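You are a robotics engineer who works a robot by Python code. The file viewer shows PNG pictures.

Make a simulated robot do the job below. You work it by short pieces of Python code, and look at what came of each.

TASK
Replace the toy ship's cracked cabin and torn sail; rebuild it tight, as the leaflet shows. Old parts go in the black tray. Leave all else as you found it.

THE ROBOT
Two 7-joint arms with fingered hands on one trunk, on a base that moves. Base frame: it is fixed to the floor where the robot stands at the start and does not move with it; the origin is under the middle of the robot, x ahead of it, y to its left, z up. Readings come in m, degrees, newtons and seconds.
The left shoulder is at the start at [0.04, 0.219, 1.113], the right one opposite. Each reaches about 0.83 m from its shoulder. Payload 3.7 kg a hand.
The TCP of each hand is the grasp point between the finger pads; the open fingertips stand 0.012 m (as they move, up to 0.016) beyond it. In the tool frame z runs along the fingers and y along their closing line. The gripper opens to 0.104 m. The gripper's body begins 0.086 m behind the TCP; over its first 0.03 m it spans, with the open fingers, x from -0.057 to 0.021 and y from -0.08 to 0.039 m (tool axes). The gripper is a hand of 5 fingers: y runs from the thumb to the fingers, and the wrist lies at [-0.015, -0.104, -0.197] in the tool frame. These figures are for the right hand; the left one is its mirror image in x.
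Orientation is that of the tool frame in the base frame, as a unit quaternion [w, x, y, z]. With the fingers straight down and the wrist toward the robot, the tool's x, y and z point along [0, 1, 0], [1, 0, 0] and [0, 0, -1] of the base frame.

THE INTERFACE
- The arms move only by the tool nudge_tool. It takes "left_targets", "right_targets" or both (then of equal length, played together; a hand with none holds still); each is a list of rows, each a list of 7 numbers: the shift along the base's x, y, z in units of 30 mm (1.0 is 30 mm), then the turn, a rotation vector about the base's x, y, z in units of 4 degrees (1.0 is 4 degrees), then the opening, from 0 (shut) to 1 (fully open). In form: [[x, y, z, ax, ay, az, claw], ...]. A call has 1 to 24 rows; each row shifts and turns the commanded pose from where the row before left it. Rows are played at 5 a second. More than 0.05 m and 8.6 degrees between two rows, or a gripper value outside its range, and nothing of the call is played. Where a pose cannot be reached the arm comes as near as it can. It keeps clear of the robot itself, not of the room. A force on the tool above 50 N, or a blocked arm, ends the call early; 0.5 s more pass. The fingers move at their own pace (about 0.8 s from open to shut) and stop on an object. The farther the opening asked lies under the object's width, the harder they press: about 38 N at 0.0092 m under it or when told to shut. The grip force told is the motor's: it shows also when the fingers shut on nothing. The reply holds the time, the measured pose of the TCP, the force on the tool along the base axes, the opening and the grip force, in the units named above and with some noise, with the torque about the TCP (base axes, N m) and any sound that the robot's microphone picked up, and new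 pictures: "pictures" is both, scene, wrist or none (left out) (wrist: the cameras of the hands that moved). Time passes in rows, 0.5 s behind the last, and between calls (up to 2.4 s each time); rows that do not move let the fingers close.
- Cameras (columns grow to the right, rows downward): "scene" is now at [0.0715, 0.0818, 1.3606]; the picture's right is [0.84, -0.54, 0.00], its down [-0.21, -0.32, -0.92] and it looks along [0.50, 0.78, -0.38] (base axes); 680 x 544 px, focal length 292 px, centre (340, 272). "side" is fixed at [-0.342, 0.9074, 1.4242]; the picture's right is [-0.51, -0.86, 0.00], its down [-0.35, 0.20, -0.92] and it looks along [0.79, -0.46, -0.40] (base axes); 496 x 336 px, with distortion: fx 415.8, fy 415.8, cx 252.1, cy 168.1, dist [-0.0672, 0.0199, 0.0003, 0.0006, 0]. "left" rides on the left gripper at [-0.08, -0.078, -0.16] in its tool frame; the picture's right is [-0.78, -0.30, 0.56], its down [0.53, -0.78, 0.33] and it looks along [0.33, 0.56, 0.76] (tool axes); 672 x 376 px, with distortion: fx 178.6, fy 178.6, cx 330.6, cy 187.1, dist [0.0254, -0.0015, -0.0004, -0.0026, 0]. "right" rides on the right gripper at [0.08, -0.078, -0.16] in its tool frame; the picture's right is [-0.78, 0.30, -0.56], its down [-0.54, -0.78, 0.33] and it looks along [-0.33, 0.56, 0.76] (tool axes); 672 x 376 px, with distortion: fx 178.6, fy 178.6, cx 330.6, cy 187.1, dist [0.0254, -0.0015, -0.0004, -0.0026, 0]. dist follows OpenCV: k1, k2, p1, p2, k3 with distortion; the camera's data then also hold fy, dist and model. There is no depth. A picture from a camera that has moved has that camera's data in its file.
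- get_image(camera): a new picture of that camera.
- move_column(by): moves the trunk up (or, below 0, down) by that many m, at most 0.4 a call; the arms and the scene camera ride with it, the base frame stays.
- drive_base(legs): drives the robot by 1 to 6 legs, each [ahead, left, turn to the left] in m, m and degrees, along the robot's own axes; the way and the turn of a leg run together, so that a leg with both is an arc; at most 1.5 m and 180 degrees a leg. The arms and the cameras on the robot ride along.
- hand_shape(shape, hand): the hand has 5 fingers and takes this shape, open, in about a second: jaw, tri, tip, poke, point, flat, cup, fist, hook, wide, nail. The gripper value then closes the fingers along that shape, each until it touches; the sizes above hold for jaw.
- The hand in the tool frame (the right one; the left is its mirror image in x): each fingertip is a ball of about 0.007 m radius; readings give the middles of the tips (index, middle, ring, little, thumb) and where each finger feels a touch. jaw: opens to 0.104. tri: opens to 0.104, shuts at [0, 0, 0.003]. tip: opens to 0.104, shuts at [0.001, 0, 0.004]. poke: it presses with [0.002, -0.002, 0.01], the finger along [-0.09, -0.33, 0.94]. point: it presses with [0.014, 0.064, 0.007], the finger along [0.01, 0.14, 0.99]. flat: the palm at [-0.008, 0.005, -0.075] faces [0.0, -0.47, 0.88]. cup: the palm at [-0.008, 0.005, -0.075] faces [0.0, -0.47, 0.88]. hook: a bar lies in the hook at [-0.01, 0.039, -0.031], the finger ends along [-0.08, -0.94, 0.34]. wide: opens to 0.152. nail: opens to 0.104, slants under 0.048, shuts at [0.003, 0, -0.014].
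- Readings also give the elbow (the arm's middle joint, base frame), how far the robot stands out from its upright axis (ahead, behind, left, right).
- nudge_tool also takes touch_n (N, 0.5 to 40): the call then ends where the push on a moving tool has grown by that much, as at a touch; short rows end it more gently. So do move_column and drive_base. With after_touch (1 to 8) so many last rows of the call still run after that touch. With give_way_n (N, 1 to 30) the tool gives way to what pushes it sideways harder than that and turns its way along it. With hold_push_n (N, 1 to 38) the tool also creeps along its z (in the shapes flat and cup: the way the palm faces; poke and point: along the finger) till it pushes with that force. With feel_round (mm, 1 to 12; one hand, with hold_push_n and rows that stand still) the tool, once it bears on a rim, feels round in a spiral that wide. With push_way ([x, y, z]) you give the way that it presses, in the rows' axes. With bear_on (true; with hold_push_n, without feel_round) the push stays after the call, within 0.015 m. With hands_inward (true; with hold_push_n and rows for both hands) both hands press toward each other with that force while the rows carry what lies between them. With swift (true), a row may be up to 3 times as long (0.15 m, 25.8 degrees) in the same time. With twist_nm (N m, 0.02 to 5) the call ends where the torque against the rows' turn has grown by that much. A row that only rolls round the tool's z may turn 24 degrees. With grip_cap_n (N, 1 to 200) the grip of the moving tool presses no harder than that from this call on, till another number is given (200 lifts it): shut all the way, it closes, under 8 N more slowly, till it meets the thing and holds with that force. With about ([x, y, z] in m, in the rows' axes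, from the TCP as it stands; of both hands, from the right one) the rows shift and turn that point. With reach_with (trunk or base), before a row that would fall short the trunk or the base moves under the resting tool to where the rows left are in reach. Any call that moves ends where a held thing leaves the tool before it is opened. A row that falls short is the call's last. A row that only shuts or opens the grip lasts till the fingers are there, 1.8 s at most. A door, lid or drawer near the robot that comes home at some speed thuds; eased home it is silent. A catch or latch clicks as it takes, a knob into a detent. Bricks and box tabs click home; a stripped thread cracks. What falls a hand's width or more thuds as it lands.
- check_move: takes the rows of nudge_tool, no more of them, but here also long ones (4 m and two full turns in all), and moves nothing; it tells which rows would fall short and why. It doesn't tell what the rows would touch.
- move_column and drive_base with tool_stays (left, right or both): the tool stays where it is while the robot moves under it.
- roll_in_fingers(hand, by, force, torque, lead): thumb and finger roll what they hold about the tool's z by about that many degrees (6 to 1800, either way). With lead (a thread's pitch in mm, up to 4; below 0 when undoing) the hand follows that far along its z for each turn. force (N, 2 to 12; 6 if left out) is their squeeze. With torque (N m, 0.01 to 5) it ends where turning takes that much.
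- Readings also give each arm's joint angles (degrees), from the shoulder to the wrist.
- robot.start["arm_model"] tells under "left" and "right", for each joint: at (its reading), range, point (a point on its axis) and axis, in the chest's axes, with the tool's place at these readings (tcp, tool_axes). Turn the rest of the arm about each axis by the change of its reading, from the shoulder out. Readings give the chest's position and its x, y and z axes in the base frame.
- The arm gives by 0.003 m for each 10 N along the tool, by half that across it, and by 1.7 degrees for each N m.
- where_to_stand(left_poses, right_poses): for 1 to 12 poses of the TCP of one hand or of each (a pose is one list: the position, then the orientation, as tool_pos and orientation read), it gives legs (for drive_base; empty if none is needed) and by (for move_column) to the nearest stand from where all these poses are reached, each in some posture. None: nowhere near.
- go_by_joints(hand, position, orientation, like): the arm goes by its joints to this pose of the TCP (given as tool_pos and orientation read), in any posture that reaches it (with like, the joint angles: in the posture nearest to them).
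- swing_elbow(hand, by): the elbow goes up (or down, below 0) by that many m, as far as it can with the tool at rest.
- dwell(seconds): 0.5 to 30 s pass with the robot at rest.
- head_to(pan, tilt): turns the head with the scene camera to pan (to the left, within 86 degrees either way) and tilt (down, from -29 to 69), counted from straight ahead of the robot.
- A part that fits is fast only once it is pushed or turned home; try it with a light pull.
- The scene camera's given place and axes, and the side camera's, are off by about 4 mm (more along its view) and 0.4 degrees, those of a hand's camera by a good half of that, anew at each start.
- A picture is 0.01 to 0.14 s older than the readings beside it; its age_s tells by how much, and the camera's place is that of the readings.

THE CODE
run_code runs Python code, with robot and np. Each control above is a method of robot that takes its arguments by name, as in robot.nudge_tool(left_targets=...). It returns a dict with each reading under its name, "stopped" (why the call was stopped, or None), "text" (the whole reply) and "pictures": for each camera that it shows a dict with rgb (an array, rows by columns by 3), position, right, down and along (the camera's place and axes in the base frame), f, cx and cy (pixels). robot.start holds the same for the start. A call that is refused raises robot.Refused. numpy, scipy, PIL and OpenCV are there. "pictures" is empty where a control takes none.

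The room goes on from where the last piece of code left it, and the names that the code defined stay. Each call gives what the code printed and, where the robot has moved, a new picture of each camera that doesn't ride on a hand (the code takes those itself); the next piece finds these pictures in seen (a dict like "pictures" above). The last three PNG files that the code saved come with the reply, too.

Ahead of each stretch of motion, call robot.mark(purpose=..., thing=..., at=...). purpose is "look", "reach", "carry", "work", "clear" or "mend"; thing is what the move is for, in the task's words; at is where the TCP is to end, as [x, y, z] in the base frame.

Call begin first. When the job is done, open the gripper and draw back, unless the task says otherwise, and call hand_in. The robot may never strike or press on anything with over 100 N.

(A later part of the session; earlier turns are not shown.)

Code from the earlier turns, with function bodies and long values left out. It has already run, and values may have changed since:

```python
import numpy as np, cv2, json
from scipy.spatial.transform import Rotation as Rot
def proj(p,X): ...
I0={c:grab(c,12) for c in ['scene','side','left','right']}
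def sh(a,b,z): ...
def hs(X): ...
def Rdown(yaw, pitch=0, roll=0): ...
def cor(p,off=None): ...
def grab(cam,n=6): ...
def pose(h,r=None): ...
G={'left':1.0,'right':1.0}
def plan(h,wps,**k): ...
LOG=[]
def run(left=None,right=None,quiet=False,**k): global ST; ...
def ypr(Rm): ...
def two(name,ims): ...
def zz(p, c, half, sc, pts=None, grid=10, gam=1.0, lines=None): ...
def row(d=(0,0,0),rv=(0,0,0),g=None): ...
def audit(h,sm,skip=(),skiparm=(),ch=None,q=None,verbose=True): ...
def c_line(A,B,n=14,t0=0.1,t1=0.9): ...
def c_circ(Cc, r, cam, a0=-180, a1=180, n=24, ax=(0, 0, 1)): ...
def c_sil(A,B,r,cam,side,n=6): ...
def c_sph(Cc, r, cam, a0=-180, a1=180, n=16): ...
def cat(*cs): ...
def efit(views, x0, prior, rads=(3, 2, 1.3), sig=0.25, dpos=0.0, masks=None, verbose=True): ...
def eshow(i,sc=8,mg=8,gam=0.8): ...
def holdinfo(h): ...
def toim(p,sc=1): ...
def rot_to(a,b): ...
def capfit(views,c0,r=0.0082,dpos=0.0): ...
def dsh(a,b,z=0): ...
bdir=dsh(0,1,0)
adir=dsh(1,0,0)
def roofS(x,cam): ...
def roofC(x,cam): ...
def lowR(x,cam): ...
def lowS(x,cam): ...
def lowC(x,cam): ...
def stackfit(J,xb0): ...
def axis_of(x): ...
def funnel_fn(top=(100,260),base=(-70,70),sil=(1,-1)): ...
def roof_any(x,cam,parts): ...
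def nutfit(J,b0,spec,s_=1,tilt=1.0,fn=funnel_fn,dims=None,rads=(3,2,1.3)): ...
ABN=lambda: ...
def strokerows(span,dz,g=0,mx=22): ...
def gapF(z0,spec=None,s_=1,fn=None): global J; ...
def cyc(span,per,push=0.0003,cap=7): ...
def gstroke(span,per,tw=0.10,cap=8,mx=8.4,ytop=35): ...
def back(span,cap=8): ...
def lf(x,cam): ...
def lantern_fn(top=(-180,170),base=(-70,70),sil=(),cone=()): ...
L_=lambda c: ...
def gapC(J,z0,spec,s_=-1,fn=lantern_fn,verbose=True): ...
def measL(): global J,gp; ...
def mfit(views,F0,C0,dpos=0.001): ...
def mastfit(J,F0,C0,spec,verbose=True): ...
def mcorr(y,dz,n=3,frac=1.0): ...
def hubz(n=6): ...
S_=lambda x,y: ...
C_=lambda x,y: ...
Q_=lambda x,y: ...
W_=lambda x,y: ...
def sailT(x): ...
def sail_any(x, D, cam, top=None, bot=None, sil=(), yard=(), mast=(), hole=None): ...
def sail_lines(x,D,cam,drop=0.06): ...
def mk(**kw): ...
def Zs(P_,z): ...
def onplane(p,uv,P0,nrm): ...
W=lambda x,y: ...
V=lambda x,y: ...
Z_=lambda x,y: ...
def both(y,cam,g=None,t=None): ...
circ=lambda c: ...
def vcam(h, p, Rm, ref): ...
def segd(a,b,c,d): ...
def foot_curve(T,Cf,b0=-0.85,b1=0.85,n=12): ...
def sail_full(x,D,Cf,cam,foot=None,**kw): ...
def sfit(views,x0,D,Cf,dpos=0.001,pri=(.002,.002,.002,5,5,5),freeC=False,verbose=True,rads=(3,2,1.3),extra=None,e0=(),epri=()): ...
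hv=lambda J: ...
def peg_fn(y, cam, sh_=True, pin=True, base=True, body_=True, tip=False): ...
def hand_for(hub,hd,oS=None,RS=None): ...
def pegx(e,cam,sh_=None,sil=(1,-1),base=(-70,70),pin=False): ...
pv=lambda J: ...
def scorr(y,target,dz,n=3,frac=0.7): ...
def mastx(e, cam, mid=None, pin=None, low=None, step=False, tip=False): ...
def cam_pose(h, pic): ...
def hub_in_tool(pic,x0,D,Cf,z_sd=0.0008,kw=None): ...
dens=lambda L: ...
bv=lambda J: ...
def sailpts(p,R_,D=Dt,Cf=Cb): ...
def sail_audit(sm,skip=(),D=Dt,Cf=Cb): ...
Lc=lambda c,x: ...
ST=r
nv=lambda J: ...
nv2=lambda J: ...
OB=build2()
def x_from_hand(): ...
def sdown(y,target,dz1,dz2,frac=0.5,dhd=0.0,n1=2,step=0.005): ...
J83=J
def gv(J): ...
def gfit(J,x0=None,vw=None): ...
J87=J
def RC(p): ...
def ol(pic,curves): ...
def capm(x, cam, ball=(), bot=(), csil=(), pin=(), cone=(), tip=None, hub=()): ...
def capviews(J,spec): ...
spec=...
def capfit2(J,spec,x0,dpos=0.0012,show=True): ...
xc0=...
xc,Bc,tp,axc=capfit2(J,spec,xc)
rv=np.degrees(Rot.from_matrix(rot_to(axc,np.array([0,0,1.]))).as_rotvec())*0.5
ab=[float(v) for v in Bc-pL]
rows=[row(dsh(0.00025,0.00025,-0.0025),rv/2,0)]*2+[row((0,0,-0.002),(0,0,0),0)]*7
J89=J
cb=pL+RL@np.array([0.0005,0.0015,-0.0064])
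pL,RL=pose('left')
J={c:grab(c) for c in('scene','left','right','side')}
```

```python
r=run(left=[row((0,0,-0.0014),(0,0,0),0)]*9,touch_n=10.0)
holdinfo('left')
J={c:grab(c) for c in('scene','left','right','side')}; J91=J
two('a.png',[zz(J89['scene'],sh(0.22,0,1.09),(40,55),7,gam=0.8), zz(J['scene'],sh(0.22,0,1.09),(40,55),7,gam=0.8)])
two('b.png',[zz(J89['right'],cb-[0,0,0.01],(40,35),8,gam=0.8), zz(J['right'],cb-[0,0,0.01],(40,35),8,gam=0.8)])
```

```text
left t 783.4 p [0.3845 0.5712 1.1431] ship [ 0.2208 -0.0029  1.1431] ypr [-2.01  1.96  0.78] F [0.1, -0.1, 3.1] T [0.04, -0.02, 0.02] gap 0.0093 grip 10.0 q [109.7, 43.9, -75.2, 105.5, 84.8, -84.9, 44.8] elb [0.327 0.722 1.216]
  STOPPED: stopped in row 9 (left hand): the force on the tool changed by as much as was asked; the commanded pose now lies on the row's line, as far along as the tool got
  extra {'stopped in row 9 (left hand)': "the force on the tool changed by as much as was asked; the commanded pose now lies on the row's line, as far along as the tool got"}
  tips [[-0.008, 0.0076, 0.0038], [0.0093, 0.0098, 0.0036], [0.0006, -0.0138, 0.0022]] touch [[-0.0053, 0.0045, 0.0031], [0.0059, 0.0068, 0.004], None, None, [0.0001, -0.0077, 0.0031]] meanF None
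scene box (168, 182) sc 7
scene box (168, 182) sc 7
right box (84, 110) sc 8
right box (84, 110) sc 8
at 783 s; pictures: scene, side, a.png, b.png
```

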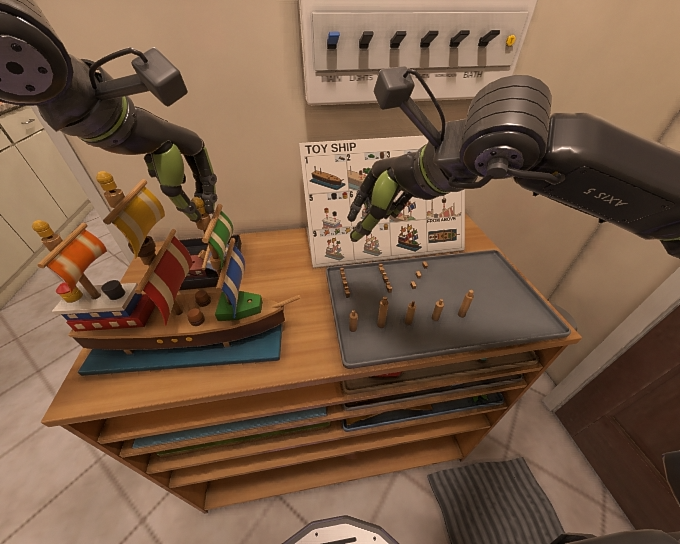

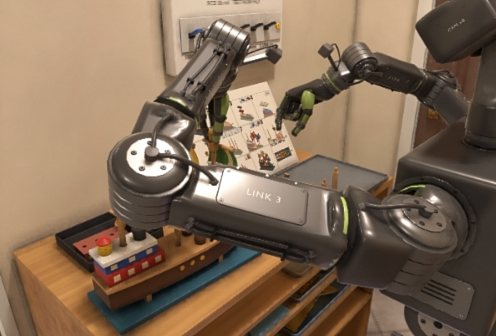

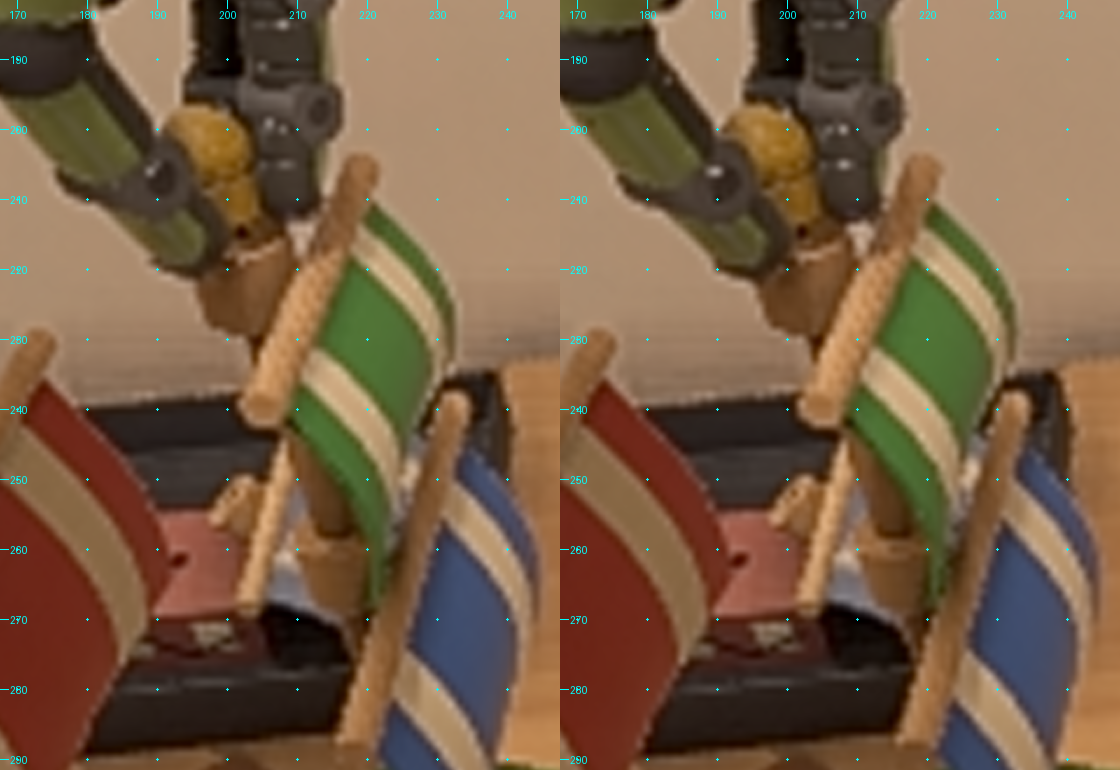

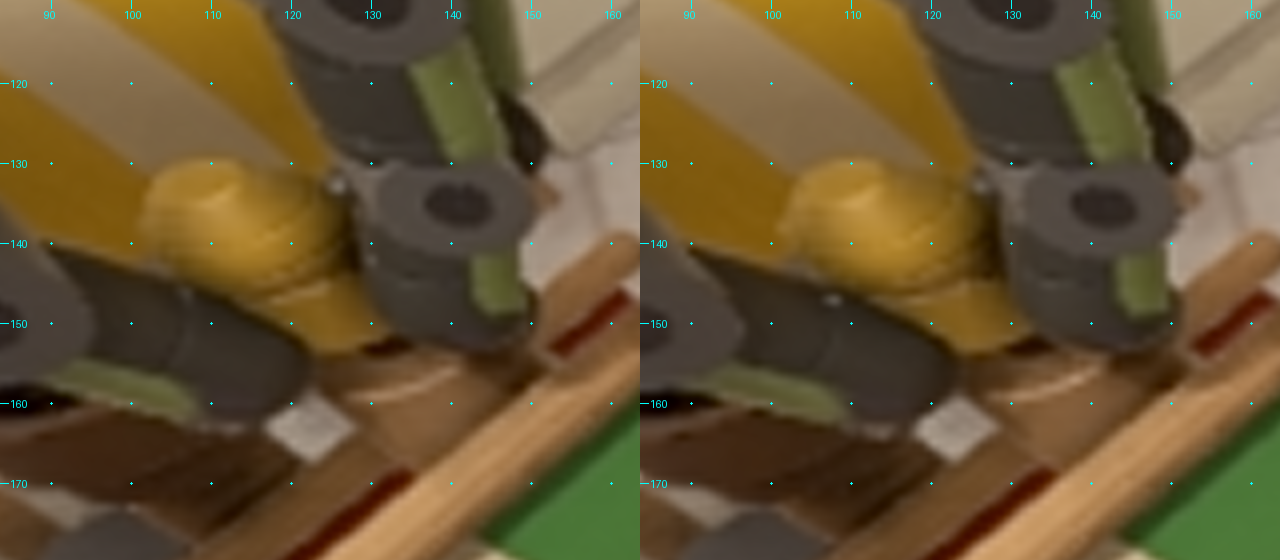

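```python
pL,RL=pose('left')
OB['forecap']=np.array([np.r_[sh(0.2208,-0.0016,1.1485),0.0085]])
pE=sh(0.02,-0.185,1.11); RE=Rdown(-30,12,0)
def leftout():
    pL,RL=pose('left')
    return plan('left',[(pL+[0,0,0.036],RL,0.29,0.014),(sh(0.195,-0.10,1.195),Rdown(-6,2,0),0.5),(sh(0.09,-0.16,1.155),Rdown(-20,9,0),0.8),(pE,RE,1.0)],v=0.03,blend=0.025)
G0=G['left']; G['left']=0.29; smL,rowsL=leftout(); G['left']=G0
audit('left',smL,skip=('foremast','forecap','greensail')); audit('left',smL[3:],skip=[k for k in OB if k not in('foremast','forecap','greensail')])
for p_,R__,g_ in smL: print(np.round(hs(p_),3),np.round(ypr(R__)),round(g_,2))
print(robot.check_move(left_targets=rowsL)['text'][:300])
```

```text
left 16 rows; hand (0.029, 'middle', 'main', 9) arm (0.116, 'fore2', 'main', 0) ikerr 0.0000 q [102 103 -68 120 126 -75 -23] margin [ 53  44  72  19  38  22 128] elbow [0.05 0.83 1.13]
left 13 rows; hand (0.016, 'middle', 'forecap', 0) arm (0.142, 'fore2', 'main', 0) ikerr 0.0000 q [102 103 -68 120 126 -75 -23] margin [ 53  44  74  19  38  23 128] elbow [0.05 0.83 1.13]
[ 0.221 -0.003  1.146] [-2.  2.  1.] 0.29
[ 0.221 -0.003  1.154] [-2.  2.  1.] 0.29
[ 0.221 -0.003  1.167] [-2.  2.  1.] 0.29
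[ 0.219 -0.01   1.179] [-2.  2.  1.] 0.3
[ 0.213 -0.034  1.184] [-3.  2.  1.] 0.36
[ 0.205 -0.062  1.189] [-4.  2.  0.] 0.42
[ 0.197 -0.089  1.193] [-6.  2.  0.] 0.48
[ 0.18  -0.108  1.189] [-8.  3.  0.] 0.54
[ 0.157 -0.122  1.18 ] [-11.   5.   0.] 0.61
[ 0.133 -0.136  1.171] [-14.   6.   0.] 0.68
[ 0.109 -0.149  1.162] [-17.   8.   0.] 0.75
[ 0.085 -0.161  1.151] [-21.   9.   0.] 0.81
[ 0.062 -0.17   1.137] [-24.  10.   0.] 0.88
[ 0.039 -0.178  1.122] [-27.  11.   0.] 0.95
[ 0.025 -0.183  1.113] [-29.  12.   0.] 0.99
[ 0.02  -0.185  1.11 ] [-30.  12.  -0.] 1.0
every row is in reach
left fingertips at the last pose, as now bent (base frame): [[0.162, 0.71, 1.106], [0.173, 0.724, 1.107], [0.157, 0.752, 1.171], [0.16, 0.764, 1.176], [0.148, 0.727, 1.103]]
at 783 s; pictures: scene, side
```

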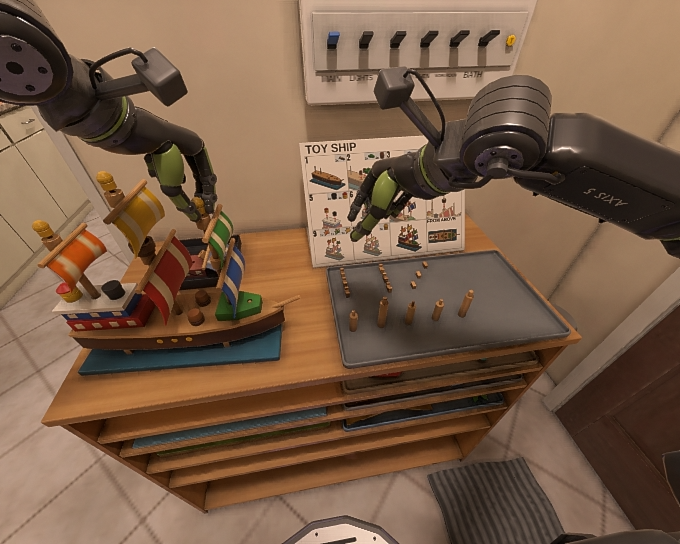

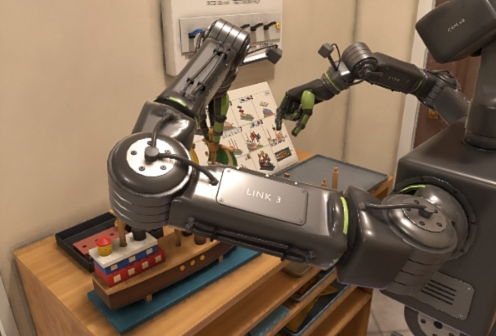

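```python
robot.mark(purpose='clear',thing='fore mast cap',at=[float(v) for v in pE])
r=run(left=[row((0,0,0.002),(0,0,0),0.29),row(g=0.29),row(g=0.29)])
holdinfo('left')
if ST['left_finger_gap']>0.024 and not r['stopped']:
    smL,rowsL=plan('left',[(pose('left')[0]+[0,0,0.04],pose('left')[1],0.29,0.014),(sh(0.2,-0.10,1.197),Rdown(-6,2,0),0.4),(sh(0.09,-0.165,1.155),Rdown(-20,9,0),0.75),(pE,RE,1.0)],v=0.03,blend=0.025)
    if audit('left',smL,skip=('foremast','forecap','greensail')):
        rowsR=[row(g=0.33+0.67*min(1,(i+1)/6)) for i in range(len(rowsL))]
        r=run(left=rowsL,right=rowsR)
J={c:grab(c,10) for c in('scene','left','right','side')}; J92=J
two('a.png',[zz(J['scene'],sh(0.13,0,1.03),(150,120),4,gam=0.85,grid=0)])
two('b.png',[zz(I0['side'],sh(0.13,0,1.03),(105,100),3.4,gam=0.85,grid=0),zz(J['side'],sh(0.13,0,1.03),(105,100),3.4,gam=0.85,grid=0)])
two('c.png',[toim(J['left']),toim(J['right'])])
```

```text
left t 784.5 p [0.3829 0.571  1.1432] ship [ 0.2206 -0.0045  1.1432] ypr [-2.01  1.8   0.94] F [0.5, -0.5, 0.4] T [0.02, -0.01, 0.0] gap 0.0319 grip 0.0 q [109.7, 44.0, -75.1, 105.5, 85.0, -85.0, 44.8] elb [0.328 0.723 1.22 ]
  tips [[-0.0084, 0.0212, 0.0041], [0.0093, 0.0229, 0.0033], [-0.0002, -0.0232, 0.0025]] touch None meanF [-0.32, 0.25, 0.2]
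left 16 rows; hand (0.035, 'middle', 'main', 9) arm (0.117, 'fore2', 'main', 0) ikerr 0.0000 q [102 103 -68 120 126 -75 -23] margin [ 53  44  72  18  38  22 127] elbow [0.05 0.83 1.13]
left t 788.8 p [0.1618 0.722  1.1106] ship [ 0.0207 -0.1826  1.1106] ypr [-29.62  11.76   0.33] F [0.9, -0.5, -0.3] T [-0.05, 0.01, -0.01] gap 0.1009 grip 0.0 q [100.0, 101.9, -65.0, 120.3, 126.1, -75.4, -21.2] elb [0.054 0.834 1.127]
right t 788.8 p [0.4309 0.3564 1.1106] ship [ 0.4405 -0.0097  1.1106] ypr [ 12.11   0.17 -31.93] F [-0.3, 0.0, 0.9] T [-0.01, -0.02, -0.01] gap 0.0984 grip 0.1 q [100.0, 50.8, -72.4, 119.7, -103.0, 72.6, -91.4] elb [ 0.299 -0.156  1.172]
scene box (13, 149) sc 4
side box (73, 100) sc 3.4
side box (73, 100) sc 3.4
at 789 s; pictures: scene, side, a.png, b.png, c.png
```

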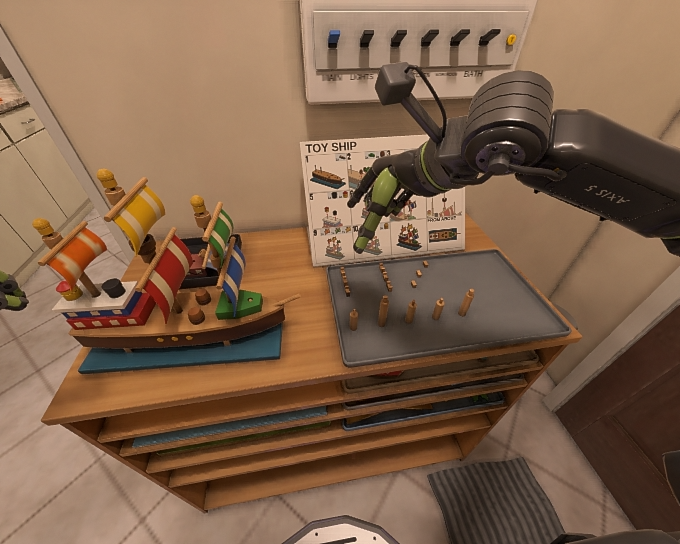

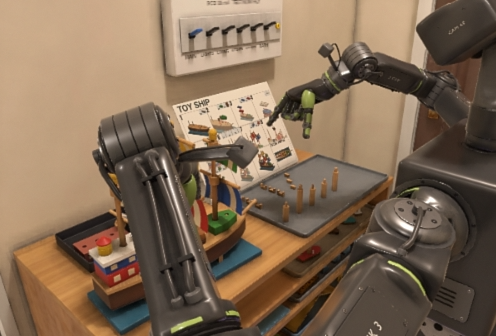

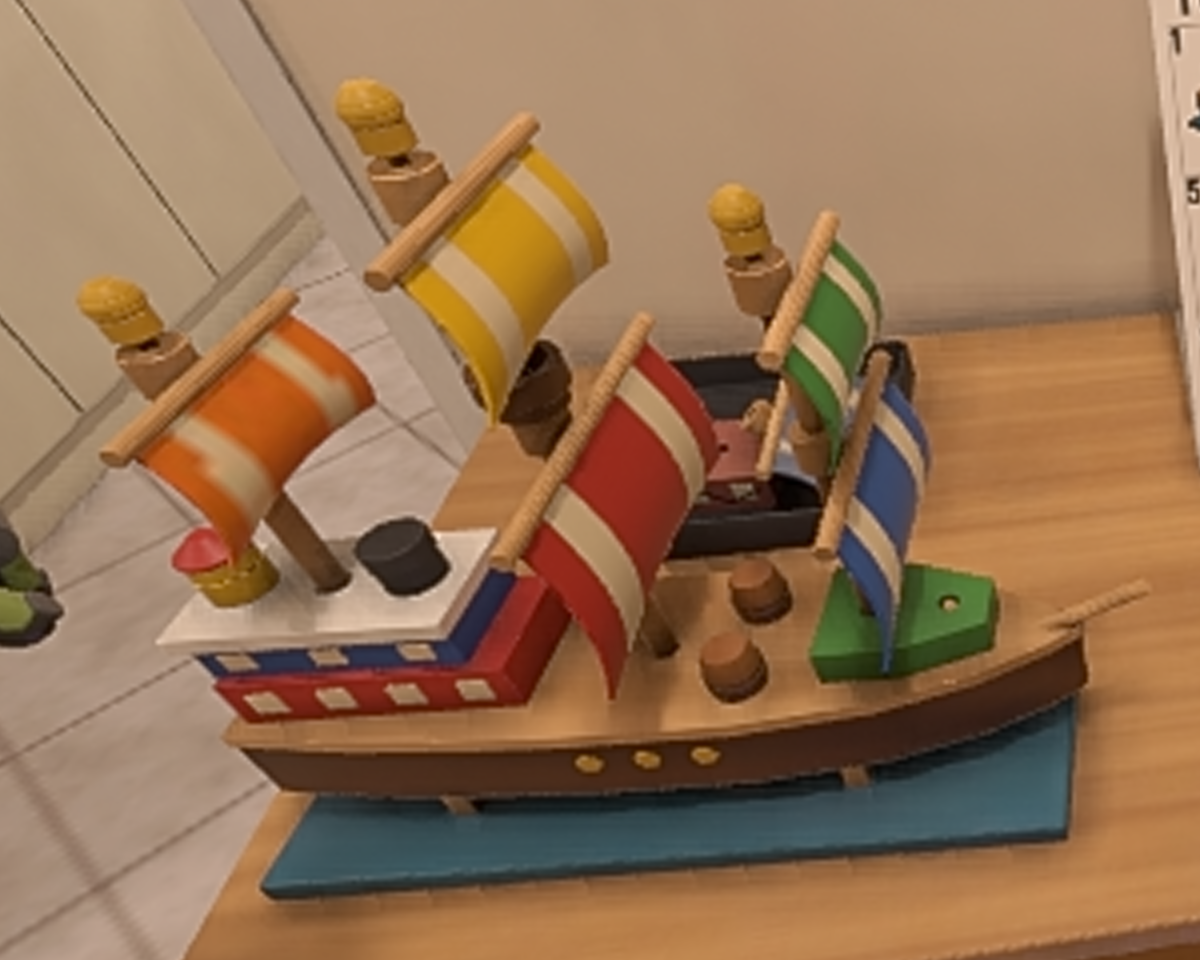

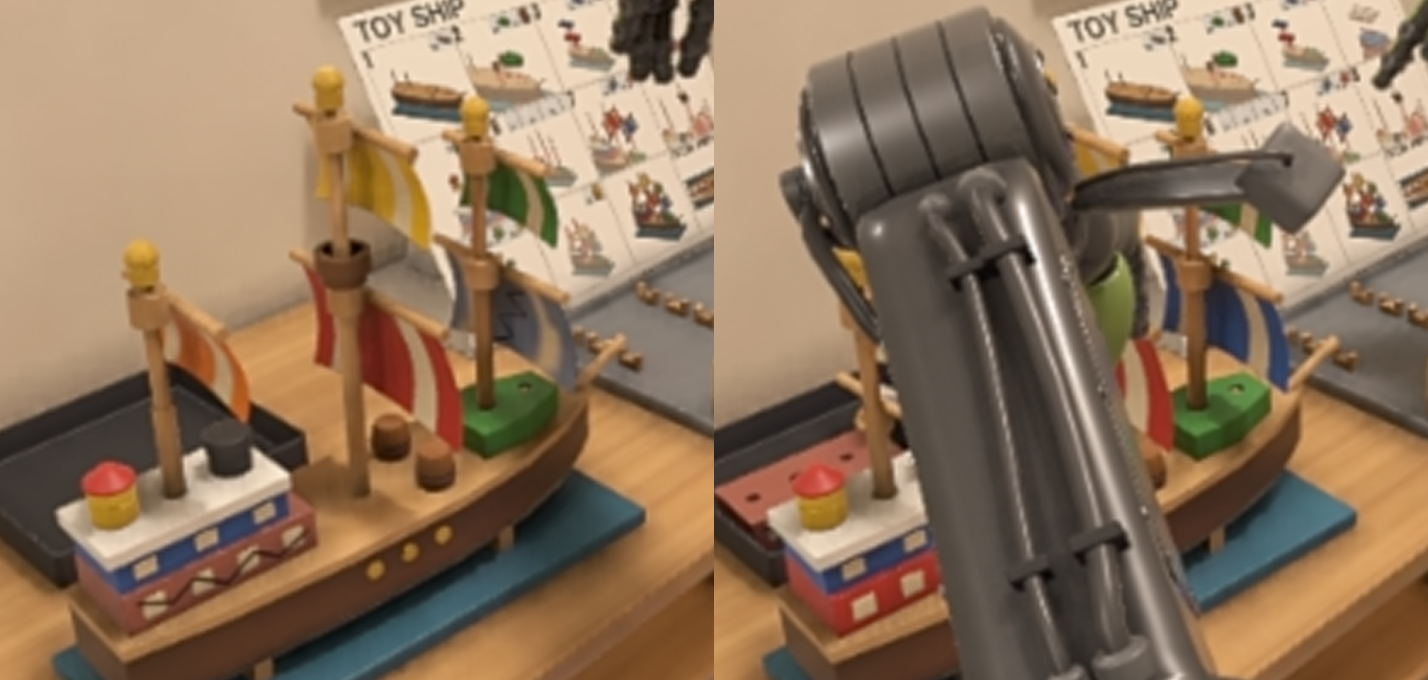

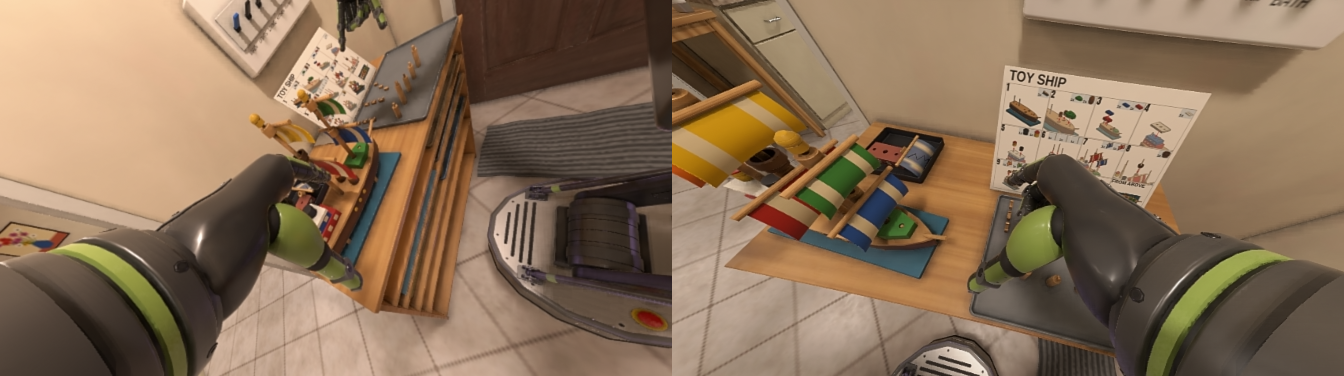

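```python
tc=OB['blacktray'][:,:3].mean(0)
two('a.png',[zz(J['right'],tc,(55,40),7,gam=0.7,grid=0),zz(J91['side'],tc,(65,45),6,gam=0.7,grid=0)])
c=sh(0.22,0,1.10)
two('b.png',[zz(I0['side'],c,(32,45),7,gam=0.85),zz(J['side'],c,(32,45),7,gam=0.85),zz(J['scene'],sh(0.02,0,1.08),(40,45),7,gam=0.85,grid=0)])
two('c.png',[zz(J87['scene'] if False else J83['scene'],(385,200),(88,72),7,gam=1.0,grid=0)])
# cap height
x,sd=capfit([(J['scene'],-110,110),(J['side'],-110,110),(J['right'],-100,100),(J['left'],-100,100)],sh(0.2208,-0.0016,1.1485),dpos=0.001); print(hs(x[:3])*1000,x[3])
```

```text
right box (174, 111) sc 7
side box (44, 189) sc 6
side box (180, 110) sc 7
side box (180, 110) sc 7
scene box (33, 203) sc 7
scene box (297, 128) sc 7
fit: ['scene 15/16 med 0.21', 'side 12/16 med 0.12', 'right 16/16 med 0.21', 'left 16/16 med 0.07']
[ 221.4251   -1.6935 1149.4629] 0.008667728070817537
at 789 s; pictures: a.png, b.png, c.png
```

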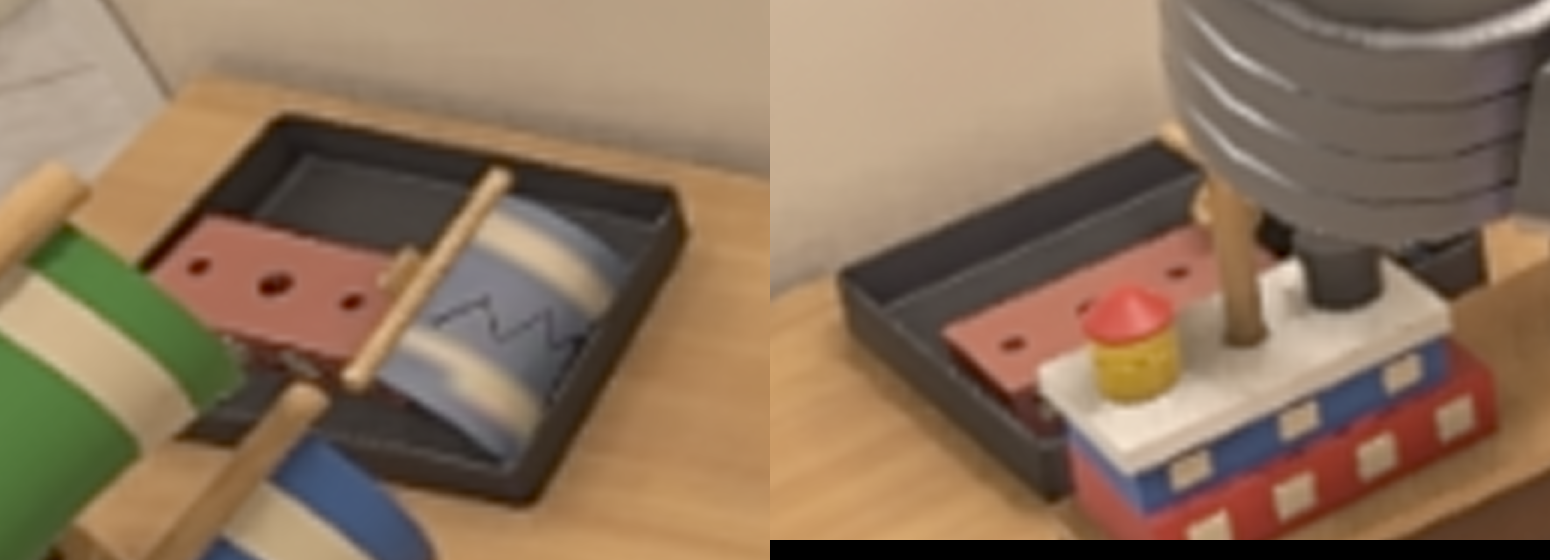

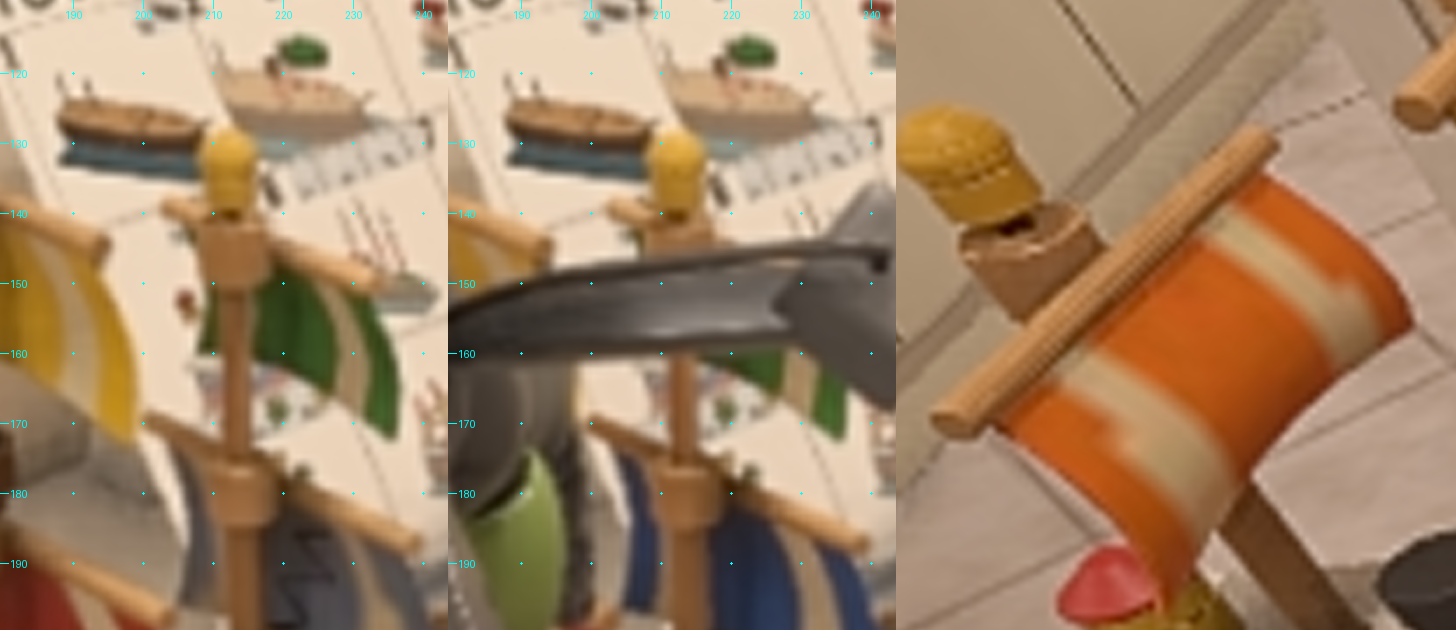

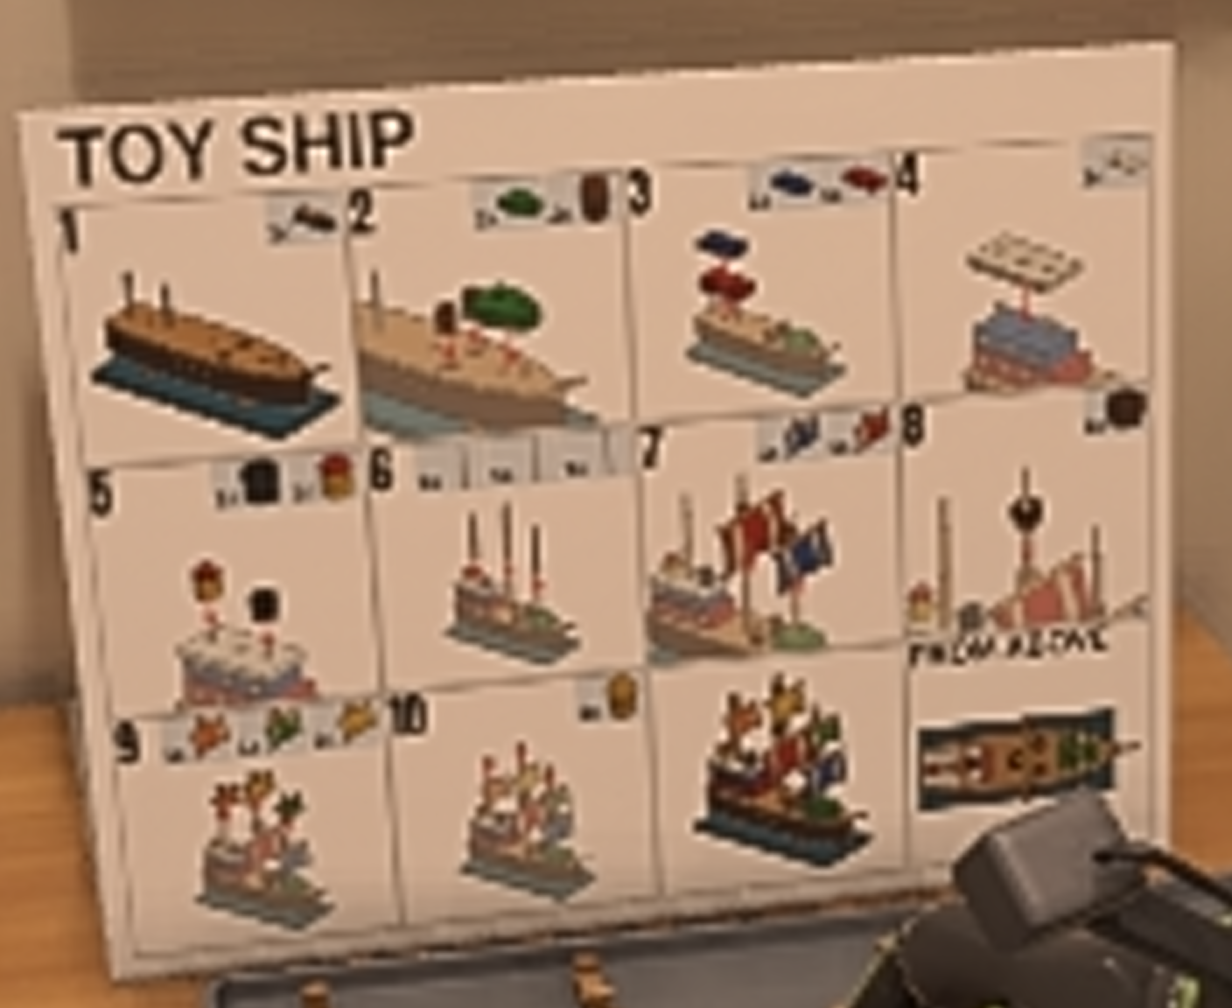

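```python
c=sh(0.035,0,1.07); ims=[]
for nm in ['J0','J1','J2','J3','J4','J5','J6']:
    Jx=globals()[nm]
    for k in ('scene','left','right'):
        if isinstance(Jx,dict) and k in Jx and len(ims)<4:
            q=cor(Jx[k]); uv=proj(q,c); d=(c-q['position'])@q['along']
            if d>0 and 30<uv[0]<Jx[k]['rgb'].shape[1]-30 and 30<uv[1]<Jx[k]['rgb'].shape[0]-30 and hs(q['position'])[0]>0.1:
                h=int(np.clip(0.06*q['f']/d,15,90)); print(nm,k,np.round(hs(q['position']),2)); ims.append(zz(Jx[k],c,(h,h),180/h,gam=0.85,grid=0))
if ims: two('a.png',ims)
two('b.png',[toim(I0['side']).resize((744,504)),toim(J['side']).resize((744,504))])
print(ST['left_finger_gap'],ST['right_finger_gap'],ST.get('left_touch'),ST.get('right_touch'))
print([ (r_['clock'],r_['heard']) for r_ in LOG if 'heard' in r_])
```

```text
J2 right [ 0.17 -0.24  1.33]
right box (225, 65) sc 5.454545454545454
0.1009 0.0984 None None
[(676.5, 'pop'), (780.0, 'snap')]
at 789 s; pictures: a.png, b.png
```

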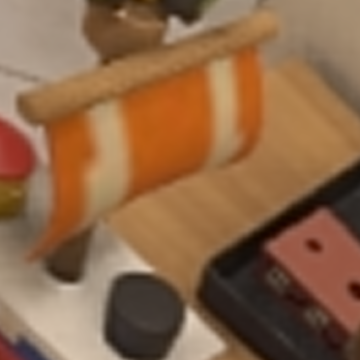

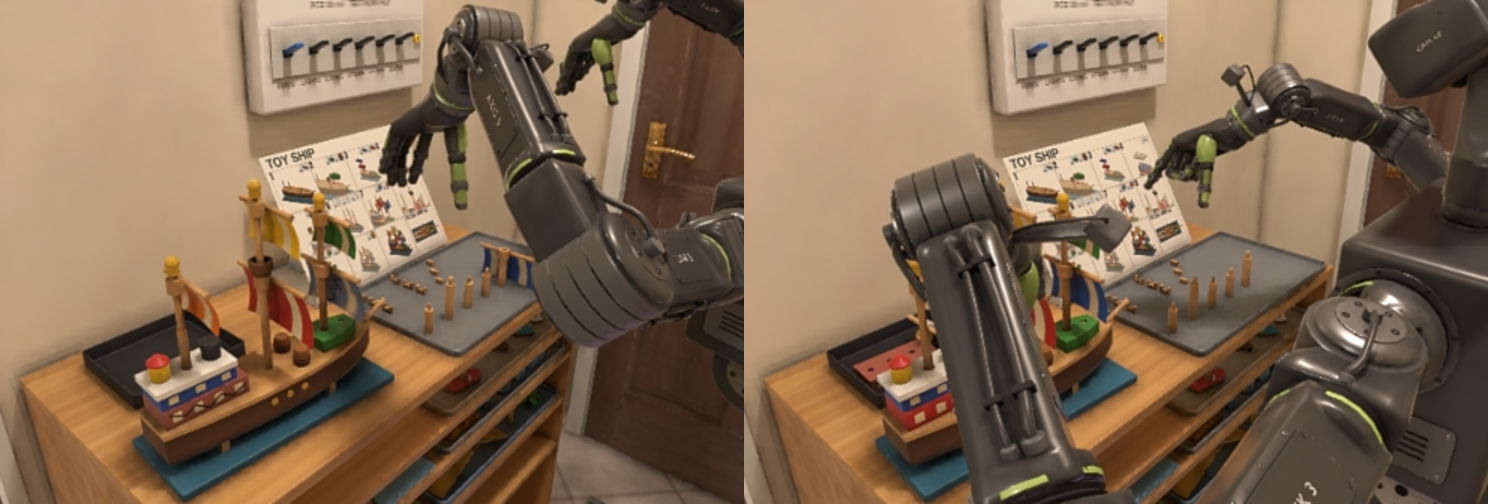

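Request:
hand_in()

```text
Handed in.
```

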